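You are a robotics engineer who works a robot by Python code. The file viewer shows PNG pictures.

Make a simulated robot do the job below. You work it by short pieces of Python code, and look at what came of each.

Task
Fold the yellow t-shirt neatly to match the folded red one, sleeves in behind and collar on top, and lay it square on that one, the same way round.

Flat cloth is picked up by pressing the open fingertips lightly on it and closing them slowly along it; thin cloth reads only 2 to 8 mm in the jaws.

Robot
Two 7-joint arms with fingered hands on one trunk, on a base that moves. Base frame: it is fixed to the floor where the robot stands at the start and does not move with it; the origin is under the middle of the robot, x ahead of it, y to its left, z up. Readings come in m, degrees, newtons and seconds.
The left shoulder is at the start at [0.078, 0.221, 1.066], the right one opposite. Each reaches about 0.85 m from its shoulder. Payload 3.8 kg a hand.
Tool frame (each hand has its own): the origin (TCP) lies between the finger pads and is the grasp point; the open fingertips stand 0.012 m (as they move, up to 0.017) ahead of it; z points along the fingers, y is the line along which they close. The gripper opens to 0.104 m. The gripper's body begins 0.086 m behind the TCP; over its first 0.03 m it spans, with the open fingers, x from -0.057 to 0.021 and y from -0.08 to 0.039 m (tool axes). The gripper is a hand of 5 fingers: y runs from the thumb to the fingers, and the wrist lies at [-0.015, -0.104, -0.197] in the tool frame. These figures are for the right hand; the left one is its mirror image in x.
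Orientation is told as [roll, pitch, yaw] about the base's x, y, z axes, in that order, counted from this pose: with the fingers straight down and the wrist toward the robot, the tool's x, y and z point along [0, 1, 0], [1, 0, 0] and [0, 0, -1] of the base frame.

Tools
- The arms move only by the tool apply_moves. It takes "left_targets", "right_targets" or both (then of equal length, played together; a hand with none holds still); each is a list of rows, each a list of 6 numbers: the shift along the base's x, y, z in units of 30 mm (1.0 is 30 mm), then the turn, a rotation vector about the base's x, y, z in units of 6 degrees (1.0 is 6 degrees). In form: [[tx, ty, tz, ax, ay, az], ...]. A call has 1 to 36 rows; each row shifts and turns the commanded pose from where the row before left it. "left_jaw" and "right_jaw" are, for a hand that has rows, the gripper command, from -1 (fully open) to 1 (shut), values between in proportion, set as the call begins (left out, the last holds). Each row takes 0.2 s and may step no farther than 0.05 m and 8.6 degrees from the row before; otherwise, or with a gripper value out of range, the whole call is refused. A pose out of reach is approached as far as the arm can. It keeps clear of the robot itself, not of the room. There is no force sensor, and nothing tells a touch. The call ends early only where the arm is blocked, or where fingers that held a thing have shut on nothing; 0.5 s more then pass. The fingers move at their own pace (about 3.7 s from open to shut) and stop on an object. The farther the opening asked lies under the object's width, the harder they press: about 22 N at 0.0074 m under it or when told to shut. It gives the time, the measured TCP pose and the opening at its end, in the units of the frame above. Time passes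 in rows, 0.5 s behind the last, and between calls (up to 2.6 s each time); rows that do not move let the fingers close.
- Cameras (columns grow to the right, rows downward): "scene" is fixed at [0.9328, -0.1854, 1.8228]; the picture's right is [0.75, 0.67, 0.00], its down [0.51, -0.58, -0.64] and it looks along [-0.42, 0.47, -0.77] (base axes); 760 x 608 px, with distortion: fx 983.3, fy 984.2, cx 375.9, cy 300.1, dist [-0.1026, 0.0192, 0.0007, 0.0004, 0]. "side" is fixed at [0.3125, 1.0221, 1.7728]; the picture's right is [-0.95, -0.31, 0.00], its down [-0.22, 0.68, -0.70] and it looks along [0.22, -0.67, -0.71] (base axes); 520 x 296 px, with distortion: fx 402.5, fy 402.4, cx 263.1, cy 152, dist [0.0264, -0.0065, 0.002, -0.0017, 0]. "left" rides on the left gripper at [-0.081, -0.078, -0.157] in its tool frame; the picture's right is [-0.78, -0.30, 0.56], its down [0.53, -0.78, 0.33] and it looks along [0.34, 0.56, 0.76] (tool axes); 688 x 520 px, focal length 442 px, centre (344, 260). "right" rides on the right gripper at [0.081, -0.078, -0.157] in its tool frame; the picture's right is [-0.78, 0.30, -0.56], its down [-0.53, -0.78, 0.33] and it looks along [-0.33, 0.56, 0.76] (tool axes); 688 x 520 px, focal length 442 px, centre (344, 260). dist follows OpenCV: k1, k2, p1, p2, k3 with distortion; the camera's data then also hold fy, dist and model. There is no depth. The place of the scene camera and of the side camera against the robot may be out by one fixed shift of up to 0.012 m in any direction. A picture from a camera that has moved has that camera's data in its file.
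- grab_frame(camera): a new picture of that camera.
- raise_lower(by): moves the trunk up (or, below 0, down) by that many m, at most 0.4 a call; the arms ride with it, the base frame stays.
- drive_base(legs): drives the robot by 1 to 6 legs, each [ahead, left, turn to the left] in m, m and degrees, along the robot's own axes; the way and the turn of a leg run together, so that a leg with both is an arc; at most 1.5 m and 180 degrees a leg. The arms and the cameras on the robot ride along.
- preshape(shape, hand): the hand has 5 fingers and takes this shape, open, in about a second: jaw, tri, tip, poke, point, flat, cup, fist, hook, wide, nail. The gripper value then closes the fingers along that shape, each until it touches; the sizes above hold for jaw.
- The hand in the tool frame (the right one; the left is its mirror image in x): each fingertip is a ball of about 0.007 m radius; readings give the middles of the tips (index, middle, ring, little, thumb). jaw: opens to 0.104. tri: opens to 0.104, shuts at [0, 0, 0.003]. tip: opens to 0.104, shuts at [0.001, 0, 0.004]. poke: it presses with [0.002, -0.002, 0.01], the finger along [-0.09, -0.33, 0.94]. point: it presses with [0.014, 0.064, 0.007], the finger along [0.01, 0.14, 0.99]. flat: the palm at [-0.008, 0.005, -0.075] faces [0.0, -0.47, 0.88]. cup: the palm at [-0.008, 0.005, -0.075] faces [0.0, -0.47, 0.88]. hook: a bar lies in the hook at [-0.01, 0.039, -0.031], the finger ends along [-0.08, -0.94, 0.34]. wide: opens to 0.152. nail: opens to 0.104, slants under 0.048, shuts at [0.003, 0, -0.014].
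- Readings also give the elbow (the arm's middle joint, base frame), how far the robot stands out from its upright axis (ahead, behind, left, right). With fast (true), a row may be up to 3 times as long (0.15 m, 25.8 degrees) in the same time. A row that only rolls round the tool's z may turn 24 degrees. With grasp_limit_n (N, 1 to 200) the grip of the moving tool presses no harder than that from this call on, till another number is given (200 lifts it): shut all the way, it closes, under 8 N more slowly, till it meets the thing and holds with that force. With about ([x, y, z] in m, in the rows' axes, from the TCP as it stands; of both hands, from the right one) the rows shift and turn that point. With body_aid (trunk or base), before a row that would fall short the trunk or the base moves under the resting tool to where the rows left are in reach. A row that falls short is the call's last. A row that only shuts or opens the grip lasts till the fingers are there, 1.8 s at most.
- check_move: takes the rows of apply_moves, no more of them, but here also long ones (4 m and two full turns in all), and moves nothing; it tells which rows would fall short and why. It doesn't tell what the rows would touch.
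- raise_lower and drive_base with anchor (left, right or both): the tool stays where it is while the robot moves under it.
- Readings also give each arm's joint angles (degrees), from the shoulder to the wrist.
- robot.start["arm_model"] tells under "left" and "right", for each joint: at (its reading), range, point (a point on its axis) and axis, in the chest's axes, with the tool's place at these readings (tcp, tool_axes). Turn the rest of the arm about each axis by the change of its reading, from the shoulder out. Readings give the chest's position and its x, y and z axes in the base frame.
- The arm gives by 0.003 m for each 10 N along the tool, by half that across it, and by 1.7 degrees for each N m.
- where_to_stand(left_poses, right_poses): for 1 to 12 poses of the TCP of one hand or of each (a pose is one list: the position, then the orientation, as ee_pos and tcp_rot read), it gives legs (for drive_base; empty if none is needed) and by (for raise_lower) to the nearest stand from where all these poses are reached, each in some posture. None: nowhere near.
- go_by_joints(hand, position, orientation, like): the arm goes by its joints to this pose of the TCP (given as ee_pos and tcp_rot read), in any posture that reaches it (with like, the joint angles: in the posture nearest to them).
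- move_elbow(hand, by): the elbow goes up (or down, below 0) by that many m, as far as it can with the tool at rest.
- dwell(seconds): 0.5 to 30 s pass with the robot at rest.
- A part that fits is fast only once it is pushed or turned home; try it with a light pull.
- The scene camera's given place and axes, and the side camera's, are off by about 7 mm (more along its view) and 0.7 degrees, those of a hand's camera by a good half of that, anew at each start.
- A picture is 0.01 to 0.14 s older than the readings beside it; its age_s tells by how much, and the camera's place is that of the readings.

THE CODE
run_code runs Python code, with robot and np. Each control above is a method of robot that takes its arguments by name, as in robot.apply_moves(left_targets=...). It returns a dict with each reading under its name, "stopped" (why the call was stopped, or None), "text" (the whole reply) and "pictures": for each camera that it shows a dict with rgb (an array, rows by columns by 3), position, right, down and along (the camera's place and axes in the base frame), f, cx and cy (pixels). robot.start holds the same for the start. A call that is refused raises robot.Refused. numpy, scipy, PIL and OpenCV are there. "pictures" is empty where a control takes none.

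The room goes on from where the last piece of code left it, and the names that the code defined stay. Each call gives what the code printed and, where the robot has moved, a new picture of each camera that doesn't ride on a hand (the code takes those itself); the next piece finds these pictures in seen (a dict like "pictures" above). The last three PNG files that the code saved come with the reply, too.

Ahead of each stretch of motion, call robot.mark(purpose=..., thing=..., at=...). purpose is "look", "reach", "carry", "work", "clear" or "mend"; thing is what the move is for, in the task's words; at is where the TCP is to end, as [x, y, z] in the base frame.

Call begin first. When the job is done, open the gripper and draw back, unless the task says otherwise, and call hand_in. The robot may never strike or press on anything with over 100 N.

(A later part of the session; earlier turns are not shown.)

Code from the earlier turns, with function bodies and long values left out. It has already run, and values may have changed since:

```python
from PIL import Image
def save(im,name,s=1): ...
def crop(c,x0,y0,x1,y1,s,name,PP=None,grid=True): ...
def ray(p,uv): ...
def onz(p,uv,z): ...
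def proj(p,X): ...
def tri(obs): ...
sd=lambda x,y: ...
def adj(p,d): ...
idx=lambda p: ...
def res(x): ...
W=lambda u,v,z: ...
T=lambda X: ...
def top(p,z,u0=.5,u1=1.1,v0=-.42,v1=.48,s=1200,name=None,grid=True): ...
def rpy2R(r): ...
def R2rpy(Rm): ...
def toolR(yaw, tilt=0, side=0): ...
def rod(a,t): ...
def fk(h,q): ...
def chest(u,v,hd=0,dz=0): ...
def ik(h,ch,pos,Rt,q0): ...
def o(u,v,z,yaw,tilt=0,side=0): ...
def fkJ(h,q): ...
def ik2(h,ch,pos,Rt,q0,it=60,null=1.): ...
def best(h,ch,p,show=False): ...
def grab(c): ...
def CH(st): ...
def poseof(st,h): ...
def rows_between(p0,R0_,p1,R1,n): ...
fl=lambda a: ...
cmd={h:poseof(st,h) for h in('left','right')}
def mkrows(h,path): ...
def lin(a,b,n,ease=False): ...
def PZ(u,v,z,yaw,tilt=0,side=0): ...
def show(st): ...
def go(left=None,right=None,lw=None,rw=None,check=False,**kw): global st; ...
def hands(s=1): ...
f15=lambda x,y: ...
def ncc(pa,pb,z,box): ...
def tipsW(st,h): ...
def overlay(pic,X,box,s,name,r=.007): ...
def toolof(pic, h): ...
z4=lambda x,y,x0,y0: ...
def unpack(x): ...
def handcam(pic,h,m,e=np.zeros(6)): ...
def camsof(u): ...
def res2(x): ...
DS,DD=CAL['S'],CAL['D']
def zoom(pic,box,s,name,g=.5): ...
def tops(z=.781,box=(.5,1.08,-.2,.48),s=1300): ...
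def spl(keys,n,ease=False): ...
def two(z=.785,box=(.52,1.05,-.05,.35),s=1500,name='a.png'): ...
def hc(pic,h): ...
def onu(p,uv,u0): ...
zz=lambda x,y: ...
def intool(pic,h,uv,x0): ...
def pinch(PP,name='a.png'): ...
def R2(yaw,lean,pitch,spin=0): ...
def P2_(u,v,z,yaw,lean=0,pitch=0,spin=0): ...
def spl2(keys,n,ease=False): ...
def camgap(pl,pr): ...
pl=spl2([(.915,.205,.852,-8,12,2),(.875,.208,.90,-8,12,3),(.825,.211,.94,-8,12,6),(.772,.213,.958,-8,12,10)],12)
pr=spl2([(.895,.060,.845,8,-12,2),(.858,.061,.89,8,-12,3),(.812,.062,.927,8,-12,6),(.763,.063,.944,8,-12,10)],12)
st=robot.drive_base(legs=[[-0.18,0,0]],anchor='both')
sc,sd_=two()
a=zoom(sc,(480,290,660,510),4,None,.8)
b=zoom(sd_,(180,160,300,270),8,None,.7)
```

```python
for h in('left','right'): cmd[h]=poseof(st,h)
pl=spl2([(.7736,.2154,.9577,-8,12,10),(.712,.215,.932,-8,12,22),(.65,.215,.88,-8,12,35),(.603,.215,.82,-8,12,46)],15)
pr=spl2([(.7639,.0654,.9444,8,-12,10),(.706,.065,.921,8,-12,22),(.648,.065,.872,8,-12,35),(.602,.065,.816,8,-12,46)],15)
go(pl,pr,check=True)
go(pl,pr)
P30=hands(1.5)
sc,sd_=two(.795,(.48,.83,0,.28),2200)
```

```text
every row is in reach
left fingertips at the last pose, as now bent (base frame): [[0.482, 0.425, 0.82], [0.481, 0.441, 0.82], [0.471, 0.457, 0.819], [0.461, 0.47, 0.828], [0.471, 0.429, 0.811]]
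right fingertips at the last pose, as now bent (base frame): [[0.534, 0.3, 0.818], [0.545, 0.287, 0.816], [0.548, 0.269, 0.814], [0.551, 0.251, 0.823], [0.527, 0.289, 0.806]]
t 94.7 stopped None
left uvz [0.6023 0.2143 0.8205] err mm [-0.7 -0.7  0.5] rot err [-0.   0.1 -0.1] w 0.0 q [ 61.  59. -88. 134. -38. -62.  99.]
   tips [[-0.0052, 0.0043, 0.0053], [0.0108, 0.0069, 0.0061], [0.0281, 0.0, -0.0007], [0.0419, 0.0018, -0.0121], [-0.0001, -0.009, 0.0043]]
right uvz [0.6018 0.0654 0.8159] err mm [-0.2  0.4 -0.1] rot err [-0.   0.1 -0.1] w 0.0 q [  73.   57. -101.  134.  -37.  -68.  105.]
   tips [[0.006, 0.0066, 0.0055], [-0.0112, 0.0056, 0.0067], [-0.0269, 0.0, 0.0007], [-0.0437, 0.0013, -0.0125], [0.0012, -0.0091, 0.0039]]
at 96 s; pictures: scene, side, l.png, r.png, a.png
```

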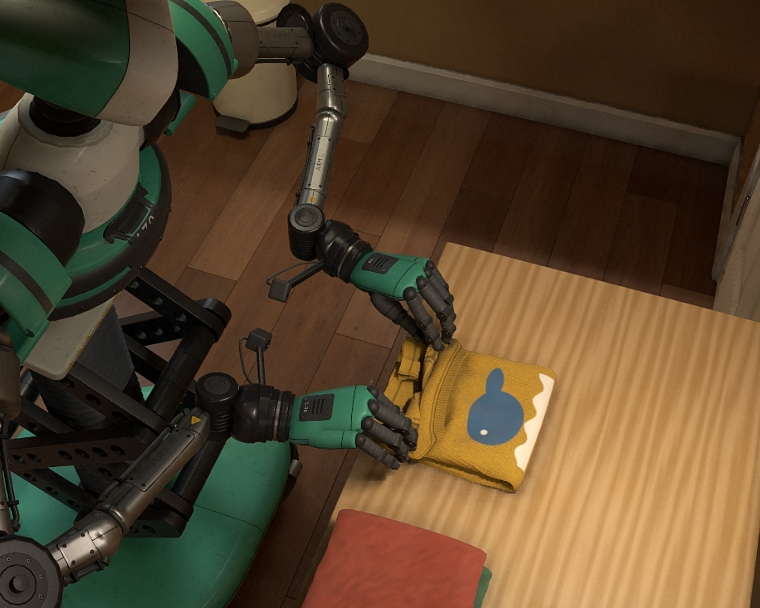

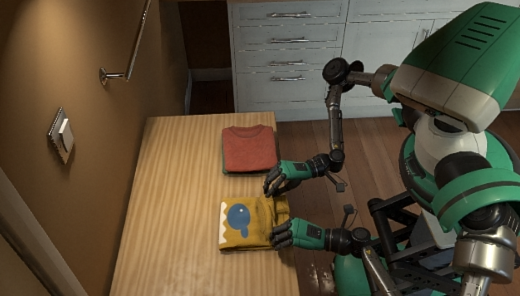

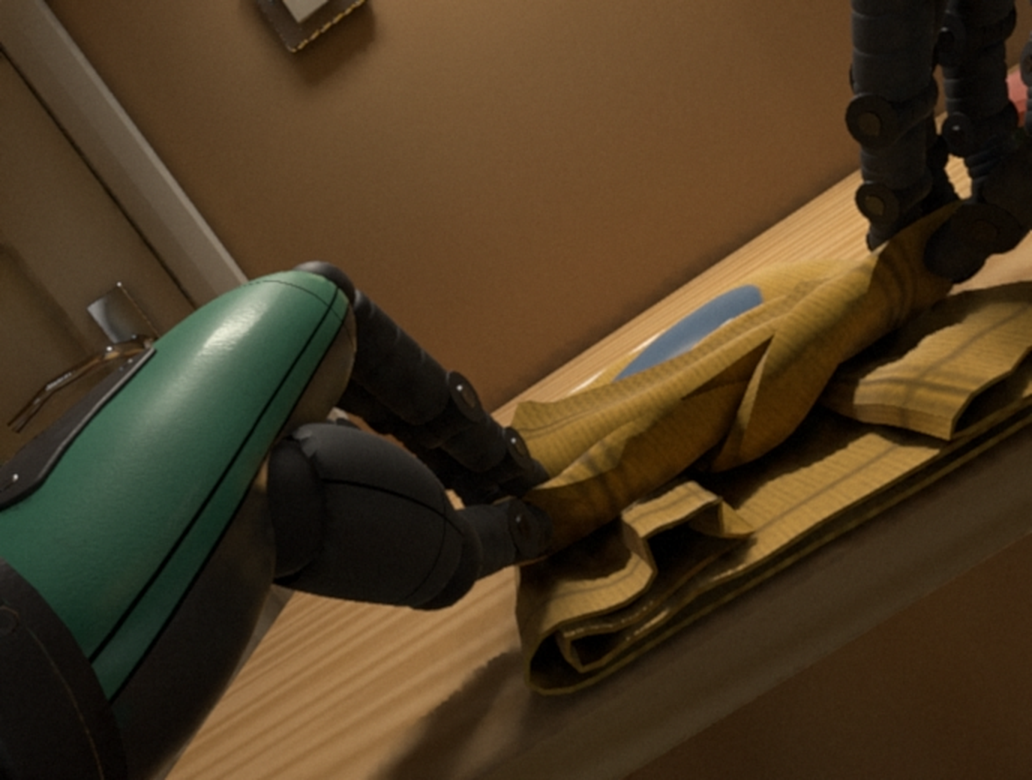

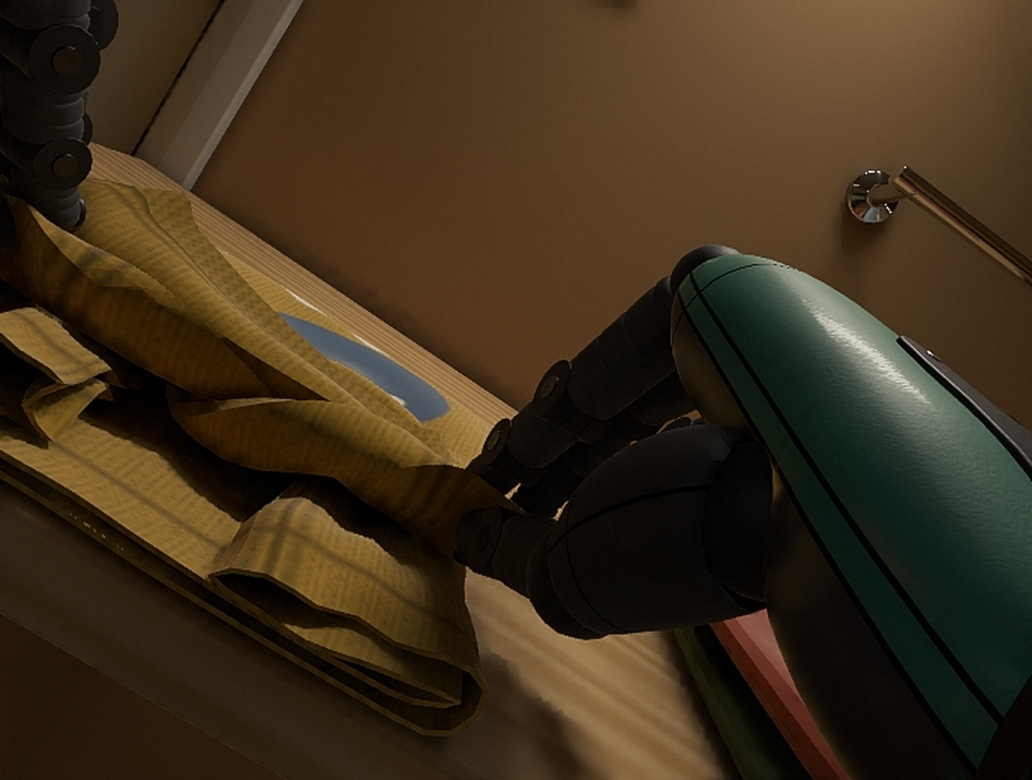

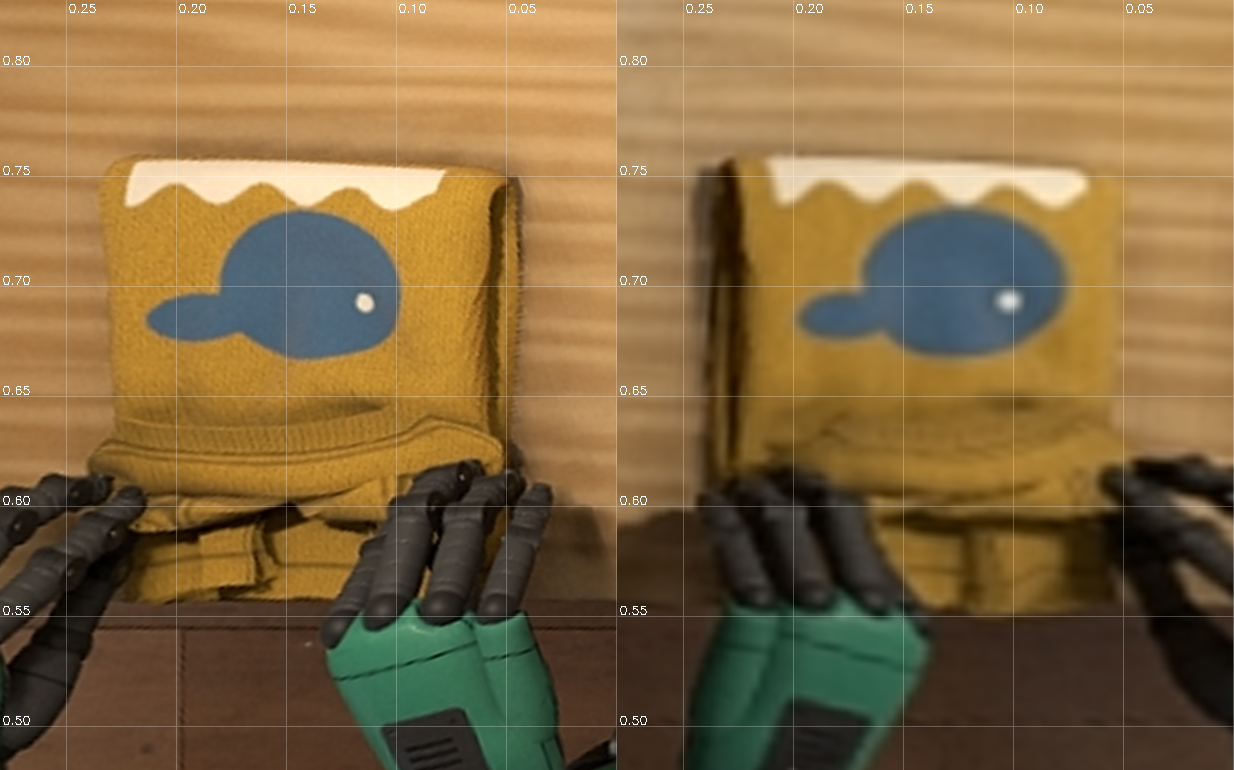

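```python
robot.mark(purpose="clear",thing="yellow t-shirt, let go of the shoulders",at=fl(W(.535,.212,.845)))
pl=spl2([(.603,.215,.82,-8,12,46),(.598,.215,.826,-8,12,46),(.590,.215,.834,-8,12,46),(.565,.214,.842,-8,12,46),(.535,.212,.846,-8,12,46)],13)
pr=spl2([(.602,.065,.816,8,-12,46),(.598,.065,.822,8,-12,46),(.590,.065,.830,8,-12,46),(.563,.066,.838,8,-12,46),(.530,.068,.842,8,-12,46)],13)
go(pl,pr,check=True)
go(pl,pr,lw=.04,rw=.04)
P31=hands(1.5)
sc,sd_=two(.80,(.48,.83,0,.28),2200)
```

```text
left hand would fall short: row 12, 13 (row 12: joint 4 at its end (1 is at the shoulder); short by 0.011 m and 0.0 degrees; the last pose is in reach with the trunk moved by 0.05 m; with body_aid the robot looks for a place from which the rows are in reach)
right hand would fall short: row 12, 13 (row 12: joint 4 at its end (1 is at the shoulder); short by 0.011 m and 0.0 degrees; the last pose is in reach with the trunk moved by 0.05 m; with body_aid the robot looks for a place from which the rows are in reach)
left fingertips at the last pose, as now bent (base frame): [[0.421, 0.397, 0.847], [0.42, 0.413, 0.847], [0.409, 0.428, 0.845], [0.399, 0.442, 0.854], [0.41, 0.4, 0.837]]
right fingertips at the last pose, as now bent (base frame): [[0.467, 0.275, 0.844], [0.477, 0.262, 0.842], [0.48, 0.244, 0.84], [0.483, 0.226, 0.849], [0.46, 0.264, 0.834]]
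t 98.4 stopped None
left uvz [0.5562 0.2129 0.842 ] err mm [21.2  0.9 -4. ] rot err [ 0.1  0.1 -0. ] w 0.0417 q [ 58.  62. -88. 144. -40. -68.  96.]
   tips [[-0.0064, 0.0279, 0.0034], [0.011, 0.0269, 0.0039], [0.0285, 0.0282, 0.0], [0.0431, 0.029, -0.0129], [0.0003, -0.0277, 0.0034]]
right uvz [0.5516 0.067  0.8392] err mm [21.6 -1.  -2.8] rot err [-0.1  0.2 -0.1] w 0.041 q [  72.   60. -103.  144.  -39.  -75.  101.]
   tips [[0.0062, 0.0276, 0.0043], [-0.0109, 0.0281, 0.0039], [-0.0274, 0.0284, 0.0001], [-0.0434, 0.0284, -0.0121], [-0.0001, -0.0278, 0.0024]]
at 99 s; pictures: scene, side, l.png, r.png, a.png
```

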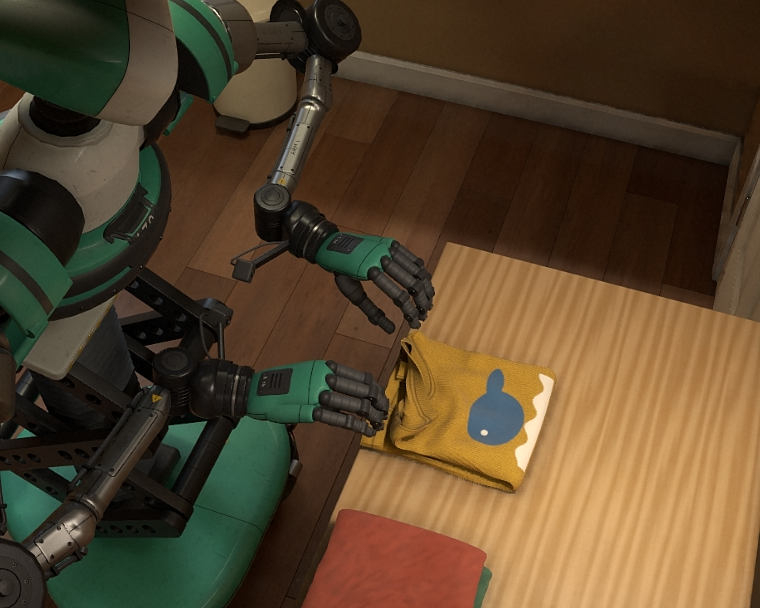

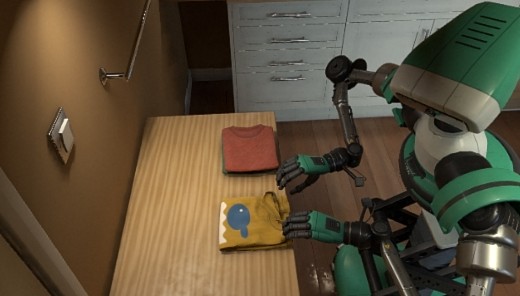

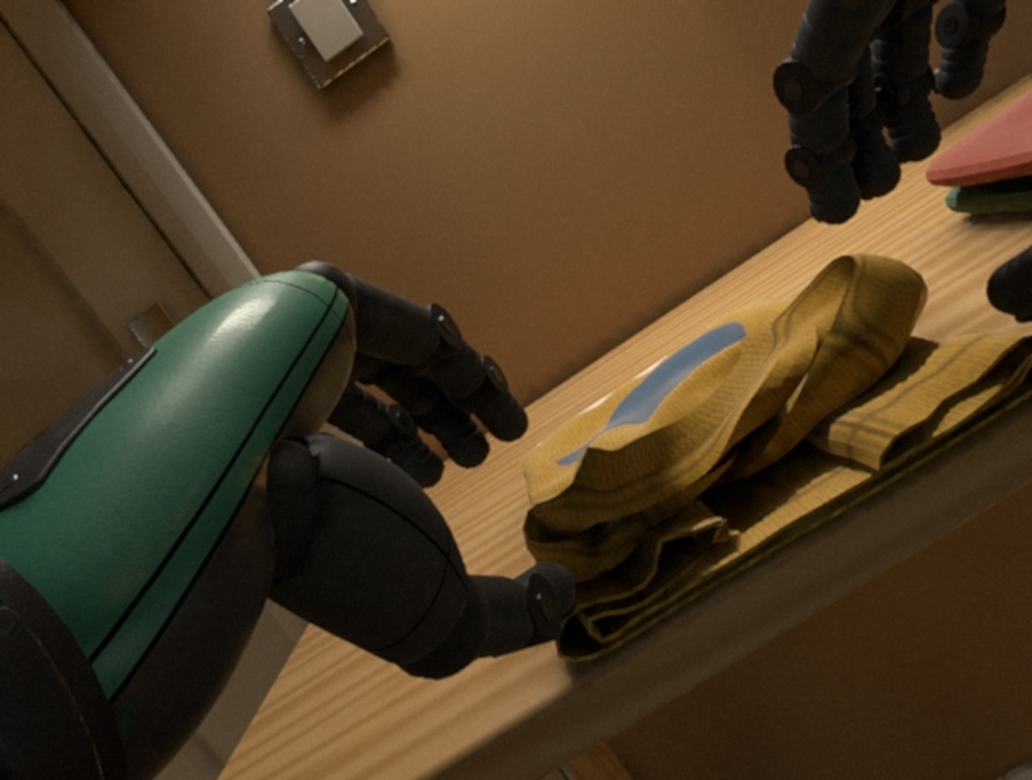

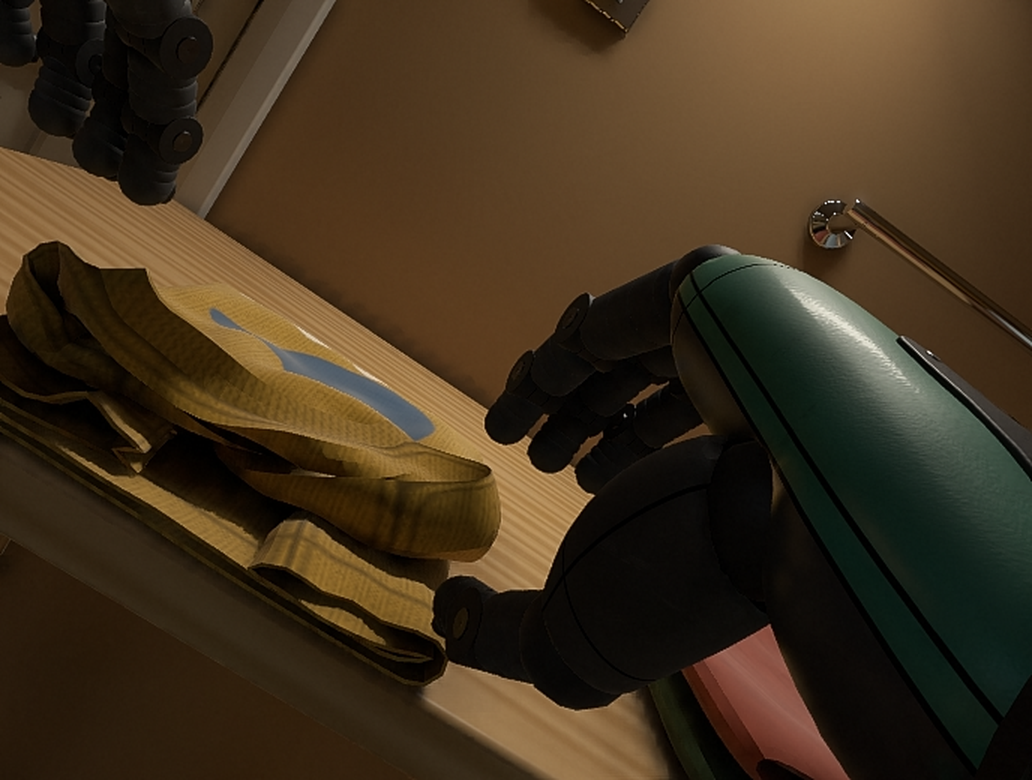

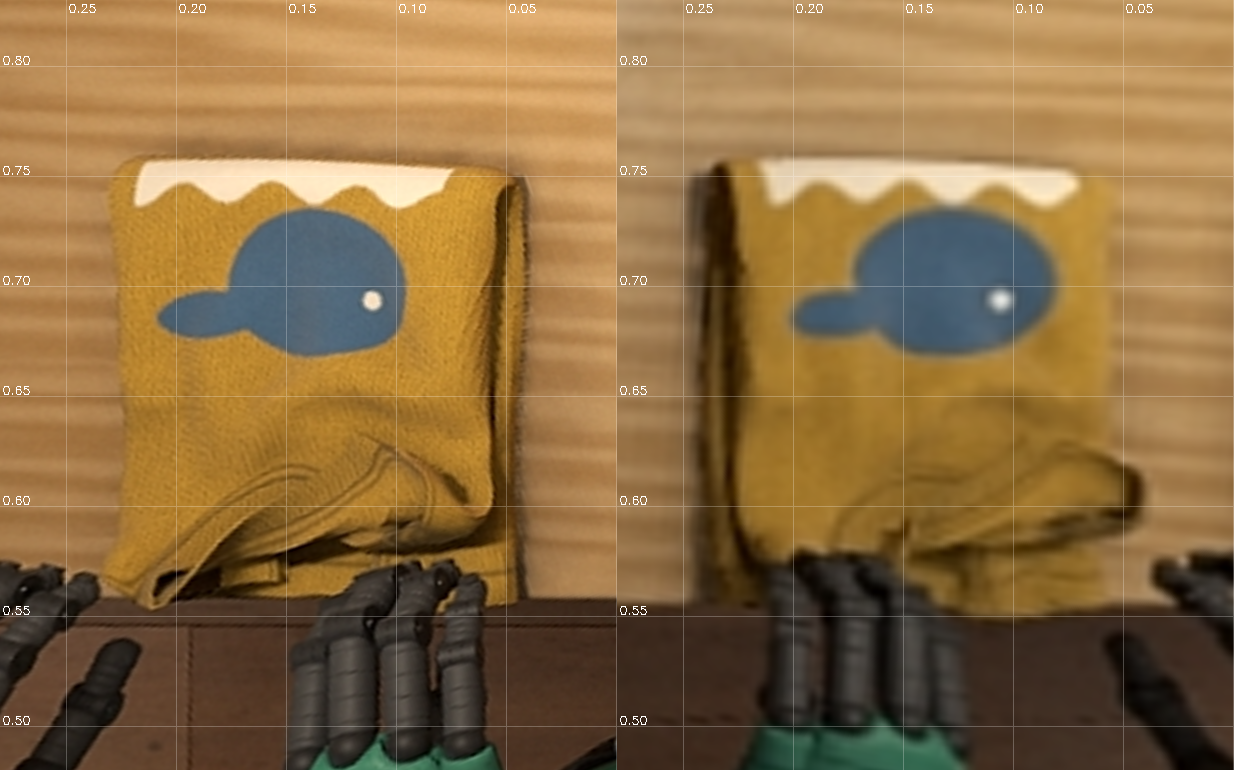

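```python
for h in('left','right'): cmd[h]=poseof(st,h)
zoom(sc,(350,320,500,480),7,'a.png',.75)
zoom(P31['left'],(330,150,688,460),3,'b.png',.5)
zoom(P31['right'],(0,140,360,470),3,'c.png',.5);
```

```text
at 99 s; pictures: a.png, b.png, c.png
```

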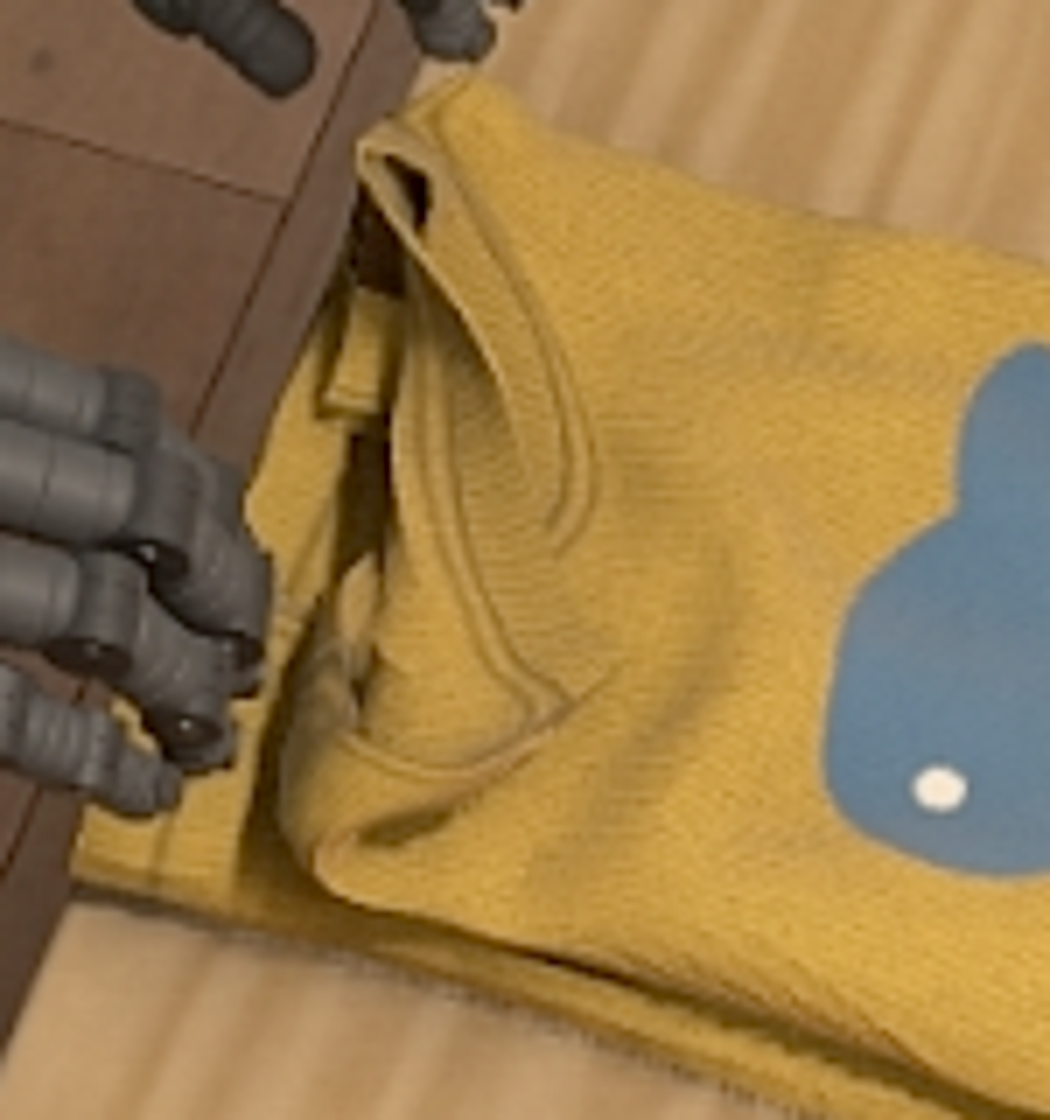

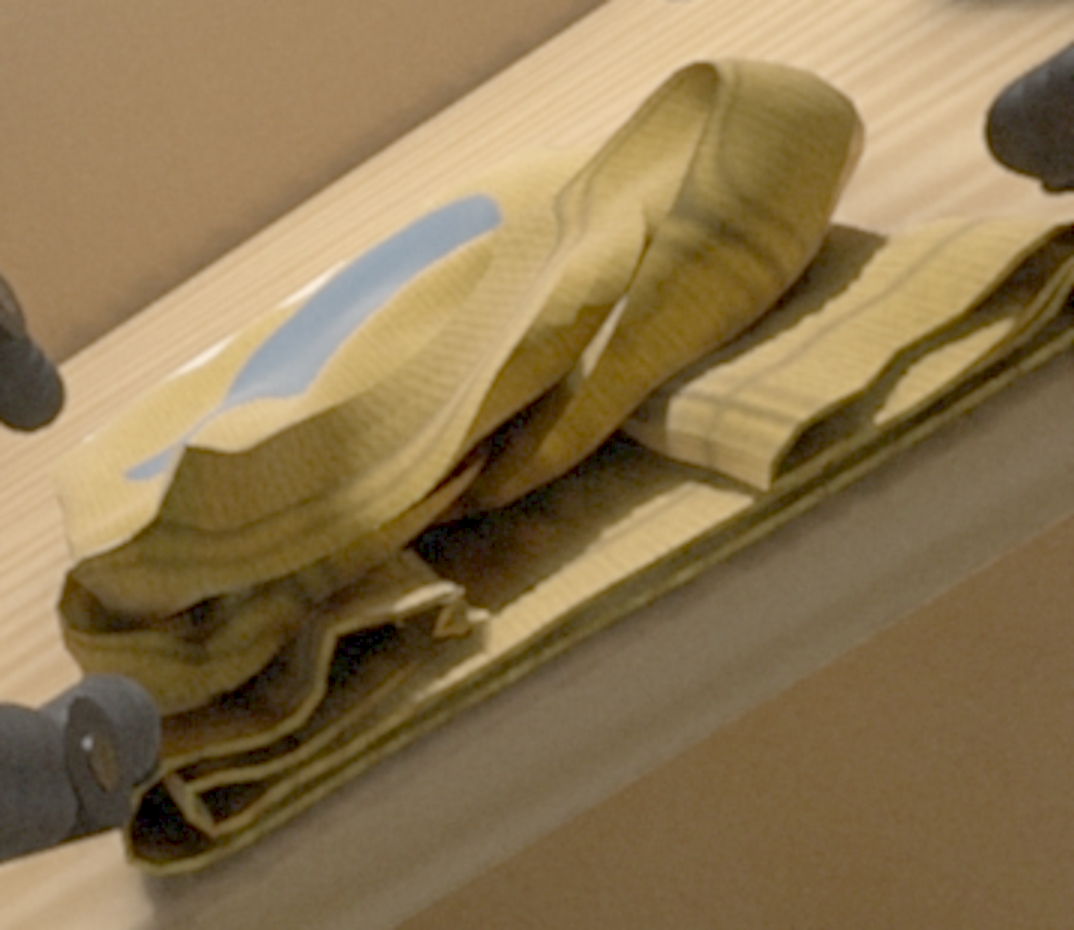

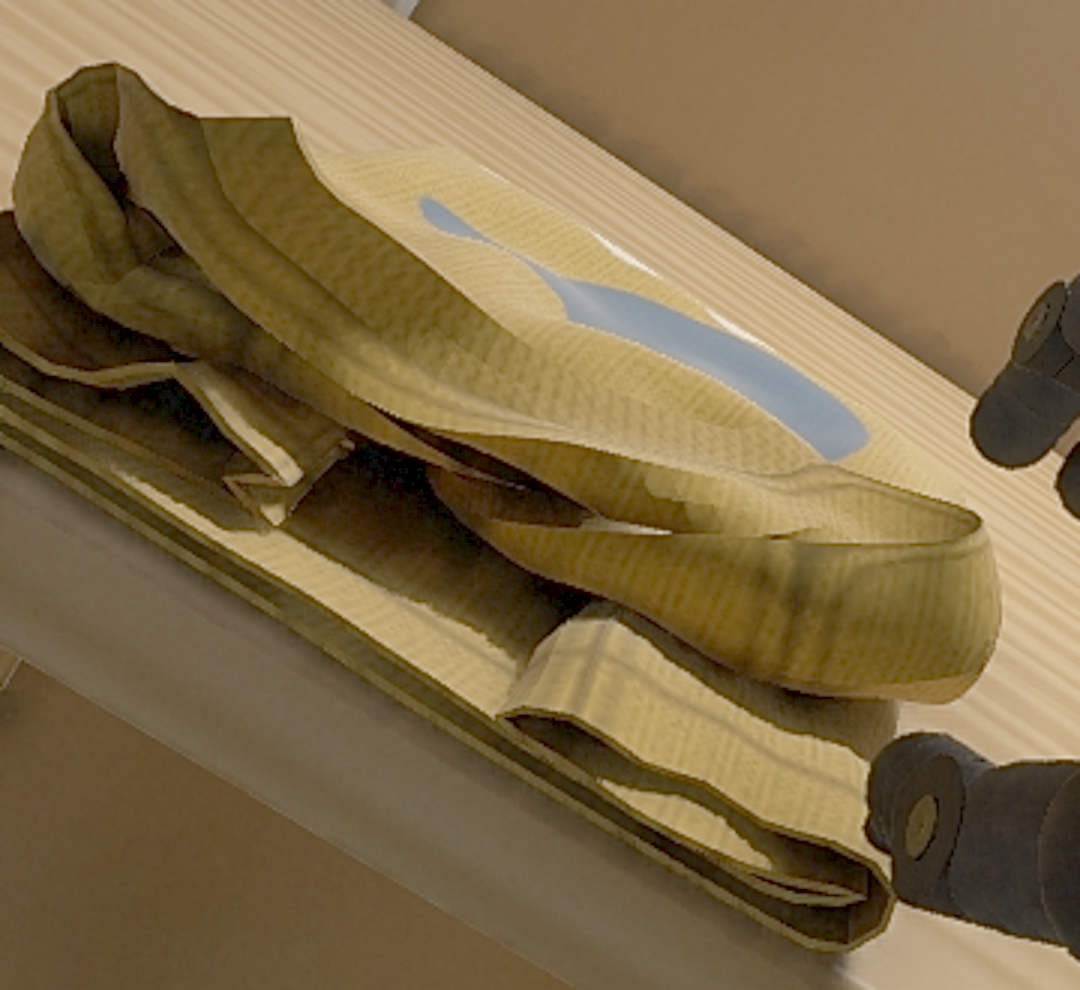

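```python
cl=hc(P31['left'],'left');cr=hc(P31['right'],'right')
zs=lambda x,y:(350+(x+.5)/7-.5,320+(y+.5)/7-.5);zl=lambda x,y:(330+(x+.5)/3-.5,150+(y+.5)/3-.5);zr=lambda x,y:(0+(x+.5)/3-.5,140+(y+.5)/3-.5)
F={'L tip':((360,150),(187,447),(291,118)),'L shoulder':((475,75),(70,570),(112,65)),'R loop top':((455,780),(705,62),(982,520)),'R collar base':((565,708),(556,200),(815,466)),
'R flap corner':((248,515),(768,487),(500,715)),'L flap corner':((320,412),(487,615),(275,525))}
for k,(a,b,c) in F.items():
    o1=[tri([(sc,zs(*a)),(cl,zl(*b))]),tri([(sc,zs(*a)),(cr,zr(*c))]),tri([(cl,zl(*b)),(cr,zr(*c))])]
    print(k,[(T(x[0]).round(4).tolist(),x[1][0]) for x in o1])
X,e=tri([(sc,zs(72,880)),(cr,zr(893,905))]);print('hemR',T(X),e)
sd_=adj(grab('side'),DD)
print('eye',T(tri([(sc,zs(940,789)),(sd_,tuple(proj(sd_,W(.6935,.106,.80))[0]))])[0]))
print('whale top',[T(tri([(sc,zs(835,800)),(cl,zl(480,235))])[0])])
for z in(.81,.82,.83): print(T(onz(sc,zs(625,662),z)).round(4))
```

```text
L tip [([0.5634, 0.183, 0.8405], 0.0021), ([0.5625, 0.1835, 0.8389], 0.0016), ([0.5625, 0.1847, 0.8409], 0.0011)]
L shoulder [([0.5757, 0.2115, 0.8314], 0.0011), ([0.5744, 0.2145, 0.8279], 0.0014), ([0.5662, 0.2107, 0.8331], 0.0017)]
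R loop top [([0.6195, 0.0667, 0.8327], 0.0013), ([0.6187, 0.0658, 0.8313], 0.0003), ([0.6273, 0.0646, 0.8302], 0.0012)]
R collar base [([0.6316, 0.0967, 0.8214], 0.0041), ([0.63, 0.0961, 0.8182], 0.0017), ([0.6401, 0.0977, 0.8188], 0.0025)]
R flap corner [([0.5576, 0.123, 0.794], 0.0061), ([0.5577, 0.123, 0.7882], 0.0087), ([0.5593, 0.1161, 0.7855], 0.0031)]
L flap corner [([0.5648, 0.1593, 0.7913], 0.0022), ([0.5635, 0.1591, 0.787], 0.0005), ([0.5699, 0.1605, 0.7866], 0.0031)]
hemR [0.55557875 0.05118548 0.7898    ] [0.0013, 0.0013]
eye [0.6936666  0.10861295 0.8035    ]
whale top [array([0.67942779, 0.10141392, 0.811     ])]
[0.6357 0.1116 0.81  ]
[0.6371 0.1053 0.82  ]
[0.6386 0.099  0.83  ]
at 99 s; pictures: none, as the robot has not moved
```

```python
cr30=hc(P30['right'],'right')
X,e=tri([(sd_,(103,75.5)),(cr30,f15(870,196))]);print('rail mount',T(X),e)
X,e=tri([(sd_,(127.5,79)),(cr30,f15(905,172))]);print('rail end',T(X),e)
qL=np.array(st['left_joint angles']);qR=np.array(st['right_joint angles'])
def ev(ch,h,poses,q):
    out=[]
    for p in poses:
        q,e,J=ik2(h,ch,*p,q,it=40,null=.5);out.append((q.copy(),e,J))
    return out
def rep(tag,ch,pl_,pr_,qL=qL,qR=qR):
    print(tag)
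    for h,pp,q in(('left',pl_,qL),('right',pr_,qR)):
        for q,e,J in ev(ch,h,pp,q): print('   ',h,q.round(0),round(e,1),'elb',T(J[3]).round(2),'wr',T(J[5]).round(2))
for ur,dz in((0,0),(.1,.08)):
    rep((ur,dz),chest(ur,.135,0,dz),[P2_(.535,.21,.785,-8,12,60),P2_(.6,.21,1.04,-8,12,25)],[P2_(.535,.07,.785,8,-12,60),P2_(.6,.07,1.04,8,-12,25)])
for s in((.15,-.45,35),(.2,-.55,50),(.25,-.65,60),(.35,-.72,70)):
    rep(s,chest(*s),[P2_(.594,-.05,1.02,-8,12,20,90),P2_(.594,-.23,.835,-8,12,60,90),P2_(.594,-.30,.85,-8,12,60,90)],[P2_(.734,-.05,1.02,8,-12,20,90),P2_(.734,-.23,.835,8,-12,60,90),P2_(.734,-.30,.85,8,-12,60,90)],np.array([80,30,-70,90,50,-60,20.]),np.array([80,30,-70,90,50,-60,20.]))
```

```text
rail mount [ 1.05068326 -0.13430223  1.1235    ] [0.0016, 0.0016]
rail end [ 0.98108821 -0.11835548  1.1234    ] [0.0016, 0.0016]
(0, 0)
    left [ 43.  51. -77. 117. -68. -57. 110.] 0.0 elb [0.19 0.56 0.89] wr [0.32 0.28 0.79]
    left [ 92.  47. -60. 118.  44. -71.  59.] 0.0 elb [0.3  0.55 1.04] wr [0.43 0.28 1.17]
    right [ 50.  49. -84. 116. -65. -61. 111.] 0.0 elb [ 0.21 -0.29  0.9 ] wr [0.32 0.   0.79]
    right [ 96.  46. -64. 117.  44. -71.  62.] 0.0 elb [ 0.3  -0.28  1.05] wr [0.43 0.   1.17]
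(0.1, 0.08)
    left [ 30.  50. -83. 113. -86. -67. 118.] 0.0 elb [0.24 0.56 0.94] wr [0.32 0.28 0.79]
    left [ 72.  55. -54. 141.  29. -77.  69.] 0.0 elb [0.35 0.58 1.06] wr [0.43 0.28 1.17]
    right [ 34.  48. -88. 113. -84. -70. 117.] 0.0 elb [ 0.25 -0.28  0.94] wr [0.32 0.   0.79]
    right [ 75.  53. -58. 141.  29. -78.  71.] 0.0 elb [ 0.36 -0.3   1.07] wr [0.43 0.   1.17]
(0.15, -0.45, 35)
    left [ 121.   21.  -93.   99.   50. -113.  113.] 0.0 elb [ 0.27 -0.01  1.15] wr [ 0.52 -0.21  1.16]
    left [ 106.  -23. -134.   73.   50. -115.  140.] 91.9 elb [ 0.38 -0.18  1.05] wr [ 0.55 -0.37  0.84]
    left [ 100.  -23. -128.   67.   41. -115.  133.] 145.7 elb [ 0.38 -0.19  1.03] wr [ 0.56 -0.39  0.85]
    right [ 99.  11. -47.  39.  98. -73. -42.] 0.0 elb [ 0.6  -0.45  1.06] wr [ 0.8  -0.21  1.16]
    right [ 37.  21.   0.  73. 115. -75. -86.] 0.0 elb [ 0.51 -0.59  0.83] wr [ 0.8  -0.44  0.84]
    right [ 31.  22.  11.  80. 114. -82. -80.] 0.0 elb [ 0.49 -0.62  0.82] wr [ 0.8  -0.51  0.86]
(0.2, -0.55, 50)
    left [ 104.   16.  -75.   92.   29. -106.   91.] 0.0 elb [ 0.23 -0.09  1.08] wr [ 0.52 -0.21  1.16]
    left [  41.  -10.  -76.   82.  -76. -102.   78.] 0.0 elb [ 0.23 -0.3   0.82] wr [ 0.52 -0.44  0.84]
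    left [ 26. -21. -71.  79. -95. -97.  75.] 0.0 elb [ 0.22 -0.38  0.81] wr [ 0.52 -0.51  0.86]
    right [ 94.  24. -48.  54.  93. -66. -28.] 0.0 elb [ 0.67 -0.49  1.04] wr [ 0.8  -0.21  1.16]
    right [ 23.  22.   8.  89. 114. -62. -83.] 0.0 elb [ 0.55 -0.65  0.81] wr [ 0.8  -0.44  0.84]
    right [ 15.  19.  22.  98. 111. -71. -77.] 0.0 elb [ 0.52 -0.67  0.79] wr [ 0.8  -0.51  0.86]
(0.25, -0.65, 60)
    left [100.  12. -69.  81.  25. -92.  78.] 0.0 elb [ 0.21 -0.2   1.06] wr [ 0.52 -0.21  1.16]
    left [ 49.  -1. -80.  89. -64. -96.  82.] 0.0 elb [ 0.21 -0.34  0.83] wr [ 0.52 -0.44  0.84]
    left [ 29. -10. -71.  91. -86. -88.  74.] 0.0 elb [ 0.21 -0.44  0.8 ] wr [ 0.52 -0.51  0.86]
    right [ 96.  24. -48.  49.  88. -61. -23.] 0.0 elb [ 0.7  -0.5   1.05] wr [ 0.8  -0.21  1.16]
    right [ 19.  21.   8.  94. 111. -50. -82.] 0.0 elb [ 0.6 -0.7  0.8] wr [ 0.8  -0.44  0.84]
    right [ 10.  17.  21. 105. 107. -59. -76.] 0.0 elb [ 0.57 -0.73  0.79] wr [ 0.8  -0.51  0.86]
(0.35, -0.72, 70)
    left [ 98.  15. -66.  79.  28. -81.  69.] 0.0 elb [ 0.22 -0.28  1.05] wr [ 0.52 -0.21  1.16]
    left [ 51.  12. -81. 101. -59. -87.  84.] 0.0 elb [ 0.2  -0.39  0.84] wr [ 0.52 -0.44  0.84]
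    left [ 30.   5. -71. 107. -78. -79.  73.] 0.0 elb [ 0.2  -0.49  0.79] wr [ 0.52 -0.51  0.86]
    right [ 94.  29. -51.  60.  79. -57.  -6.] 0.0 elb [ 0.79 -0.51  1.04] wr [ 0.8  -0.21  1.16]
    right [ 36.  68. -49. 106.  61.  25.   0.] 0.0 elb [ 0.85 -0.75  0.95] wr [ 0.8  -0.44  0.84]
    right [ 21.  83. -43. 119.  70.  35.  -6.] 0.0 elb [ 0.86 -0.79  1.02] wr [ 0.8  -0.51  0.86]
at 99 s; pictures: none, as the robot has not moved
```

```python
robot.mark(purpose="mend",thing="yellow t-shirt, turn the right half of the collar forward",at=fl(W(.609,.068,.826)))
st=robot.drive_base(legs=[[-0.10,0,0]],anchor='both')
for h in('left','right'): cmd[h]=poseof(st,h)
u0,v0,z0=T(cmd['right'][0])
pr=spl2([(u0,v0,z0,8,-12,46),(.572,.068,.860,8,-12,30),(.602,.068,.860,8,-12,14),(.609,.068,.826,8,-12,10)],13)
go(None,pr,rw=.05)
P32=hands(1.5)
```

```text
t 104.6 stopped None
left uvz [0.5571 0.214  0.8425] err mm [-0.4  0.1  0.2] rot err [ 0.  -0.1 -0. ] w 0.0417 q [ 65.  56. -83. 128. -29. -57.  96.]
   tips [[-0.0064, 0.0279, 0.0034], [0.011, 0.0269, 0.0039], [0.0285, 0.0282, 0.0], [0.0431, 0.029, -0.0129], [0.0003, -0.0277, 0.0034]]
right uvz [0.609  0.0683 0.8265] err mm [0.  0.3 0.5] rot err [ 0.  -0.3  0.1] w 0.049 q [ 94.  47. -91. 109.  39. -52.  74.]
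   tips [[0.0063, 0.0324, 0.0042], [-0.0109, 0.0319, 0.0036], [-0.0268, 0.0325, -0.0002], [-0.0417, 0.0337, -0.0123], [-0.0001, -0.0336, 0.0029]]
at 105 s; pictures: scene, side, l.png, r.png
```

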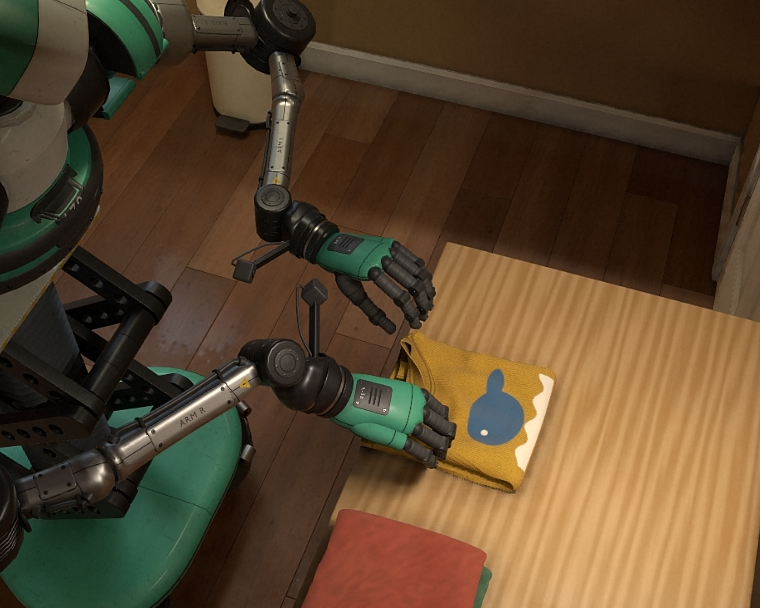

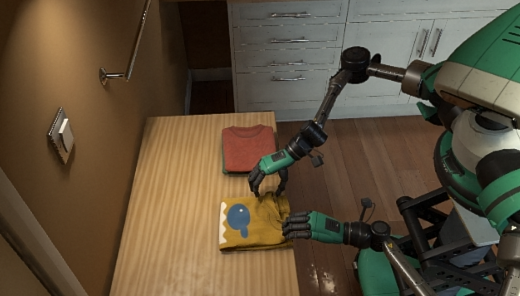

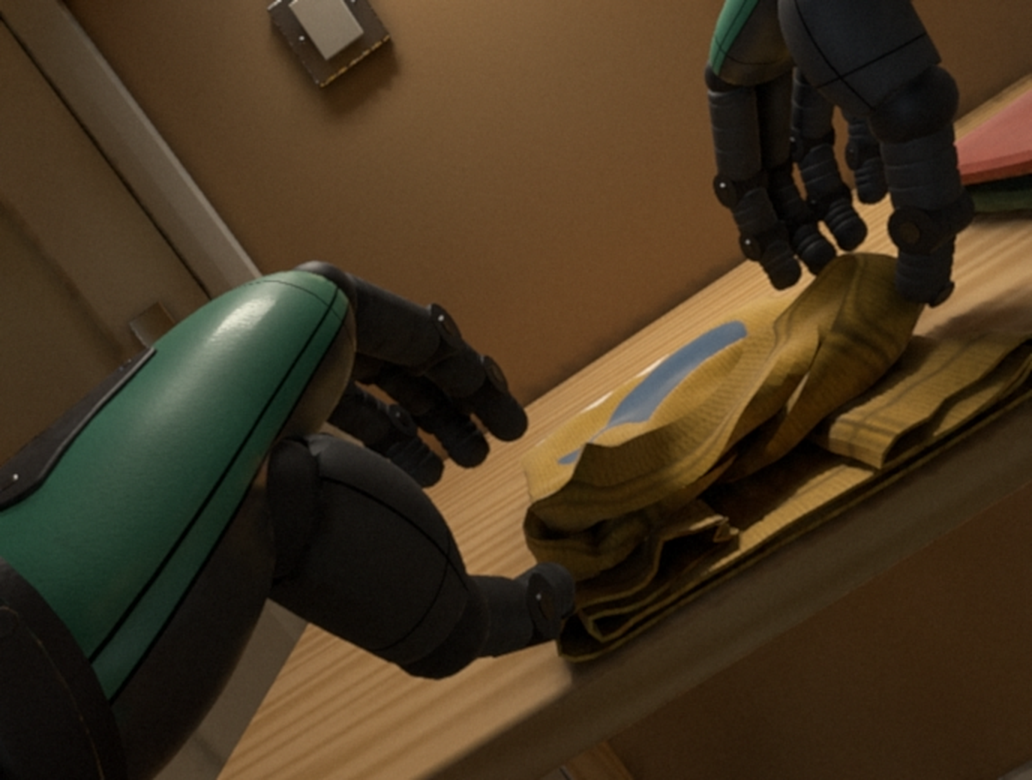

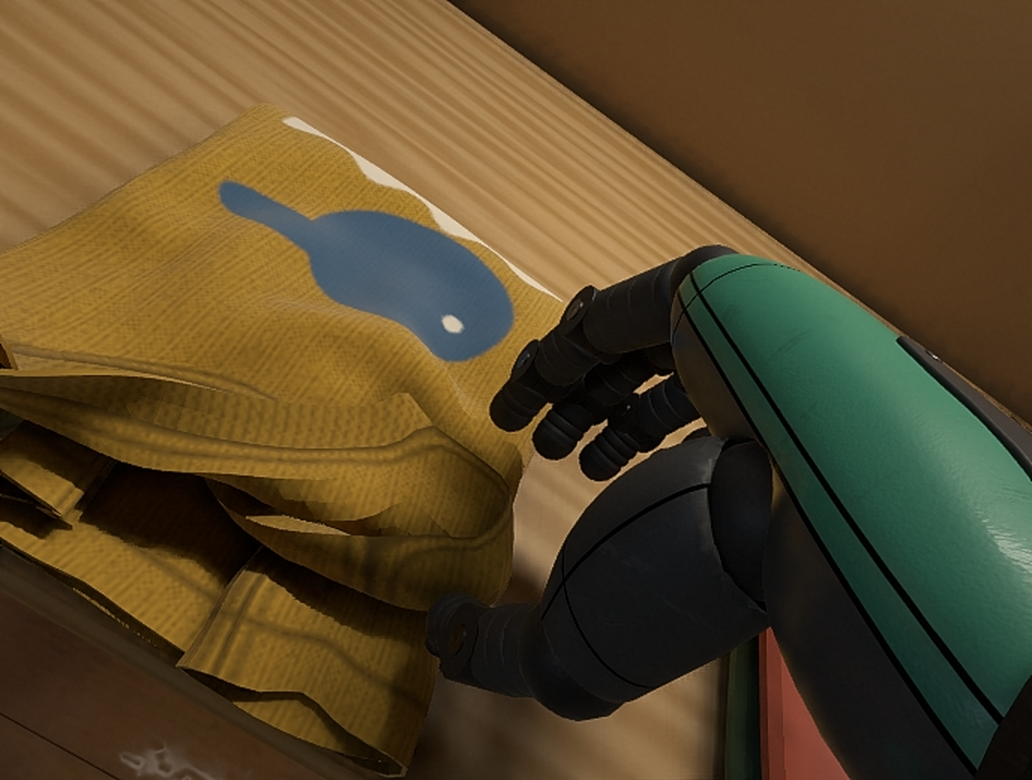

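```python
pr=[P2_(.609-.001*min(1,i/9),.068+.011*min(1,i/3),.826-.003*min(1,i/3),8,-12,10) for i in range(1,12)]
go(None,pr,rw=0)
P33=hands(1.5)
```

```text
t 107.3 stopped None
left uvz [0.557  0.214  0.8424] err mm [-0.5  0.1  0.1] rot err [ 0.  -0.1 -0. ] w 0.0417 q [ 65.  56. -83. 128. -29. -57.  96.]
   tips [[-0.0064, 0.0279, 0.0034], [0.011, 0.0269, 0.0039], [0.0285, 0.0282, 0.0], [0.0431, 0.029, -0.0129], [0.0003, -0.0277, 0.0034]]
right uvz [0.6081 0.079  0.8229] err mm [ 0.1 -0.  -0.1] rot err [ 0.  -0.3  0.1] w 0.0 q [ 94.  45. -91. 108.  38. -53.  75.]
   tips [[0.0062, 0.0052, 0.006], [-0.0116, 0.0031, 0.0062], [-0.0272, 0.0003, 0.0007], [-0.0432, 0.0005, -0.0122], [0.0008, -0.0078, 0.0038]]
at 107 s; pictures: scene, side, l.png, r.png
```

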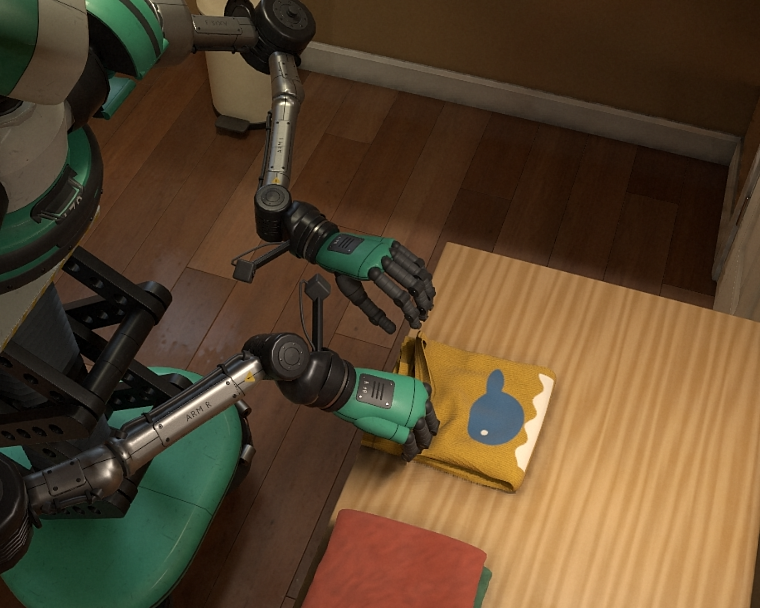

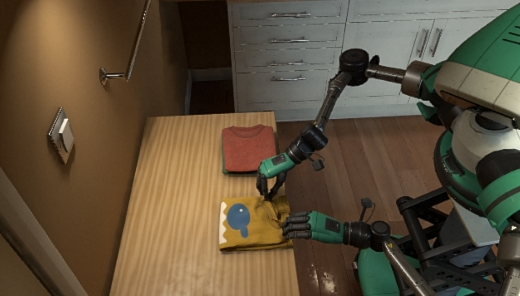

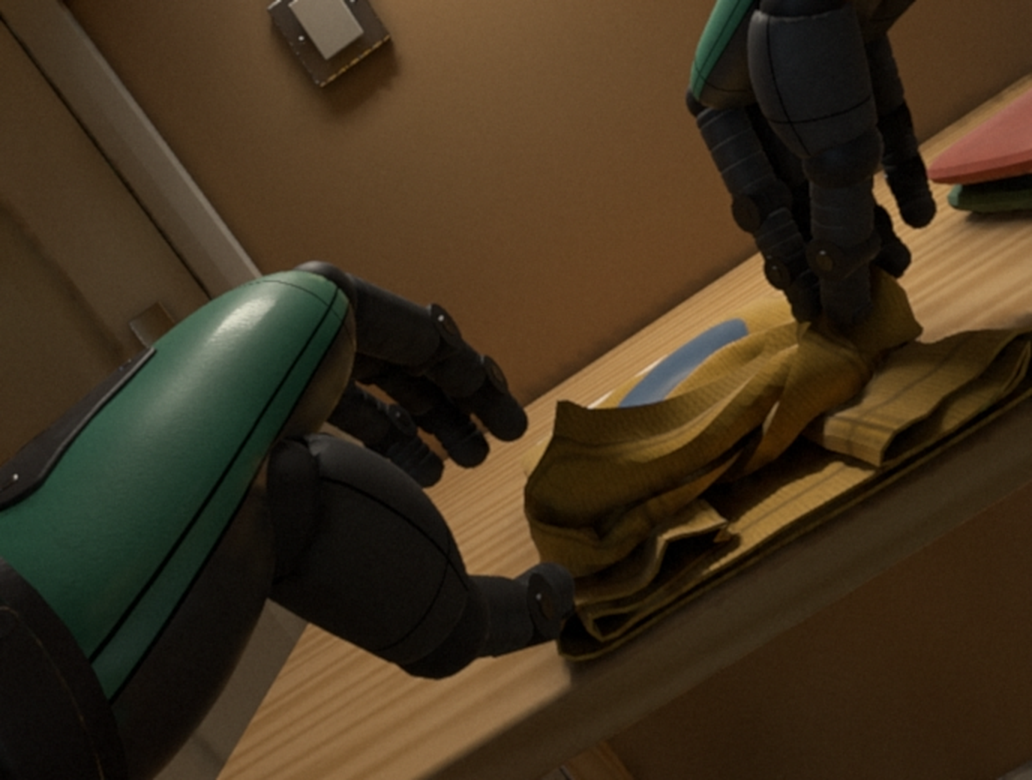

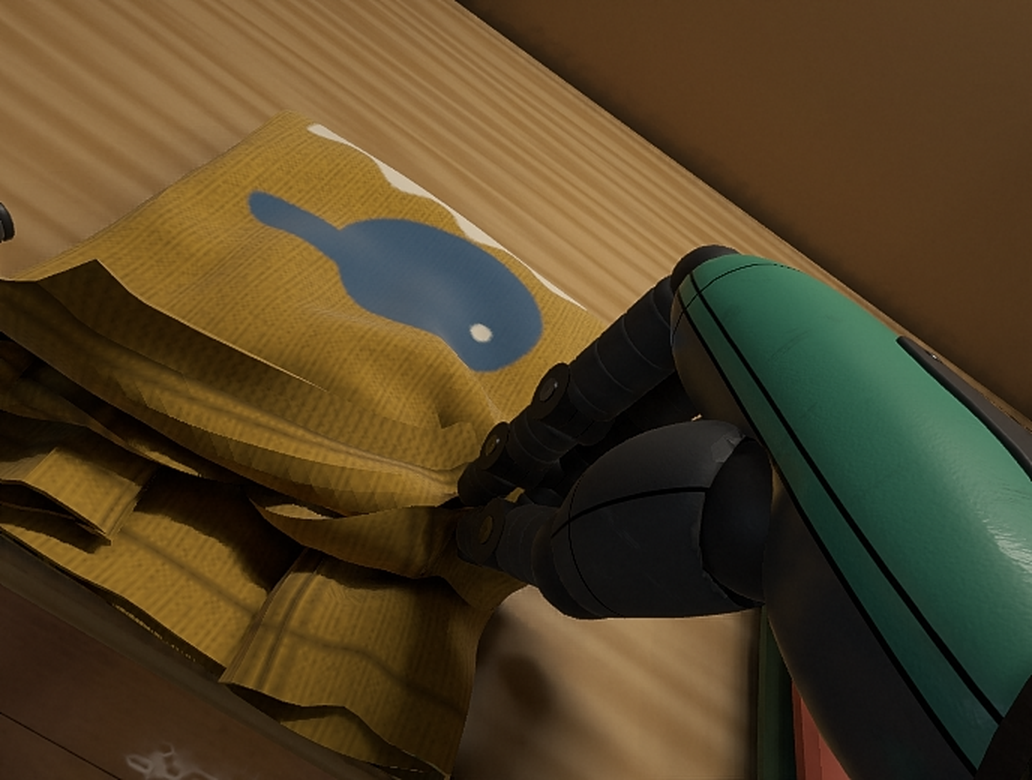

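```python
pr=spl2([(.608,.079,.823,8,-12,10),(.598,.077,.829,8,-12,24),(.584,.073,.826,8,-12,42),(.572,.069,.815,8,-12,60)],12)
go(None,pr,check=True)
go(None,pr)
P34=hands(1.5)
sc,sd_=two(.805,(.48,.83,0,.28),2200)
```

```text
every row is in reach
right fingertips at the last pose, as now bent (base frame): [[0.503, 0.292, 0.817], [0.512, 0.281, 0.816], [0.518, 0.261, 0.816], [0.519, 0.243, 0.823], [0.5, 0.284, 0.807]]
t 113.0 stopped None
left uvz [0.5571 0.2141 0.8426] err mm [-0.4  0.2  0.3] rot err [ 0.  -0.1 -0. ] w 0.0417 q [ 66.  56. -83. 128. -29. -57.  96.]
   tips [[-0.0064, 0.0279, 0.0034], [0.011, 0.0269, 0.0039], [0.0285, 0.0282, 0.0], [0.0431, 0.029, -0.0129], [0.0003, -0.0277, 0.0034]]
right uvz [0.5717 0.0698 0.8148] err mm [-0.3  0.8 -0.2] rot err [ 0.1 -0.2 -0.1] w 0.0 q [ 70.  50. -98. 116. -55. -65. 114.]
   tips [[0.0058, 0.0051, 0.0048], [-0.0075, 0.0043, 0.0062], [-0.0272, 0.0003, 0.0007], [-0.0432, 0.0005, -0.0122], [0.0019, -0.0072, 0.0036]]
at 113 s; pictures: scene, side, l.png, r.png, a.png
```

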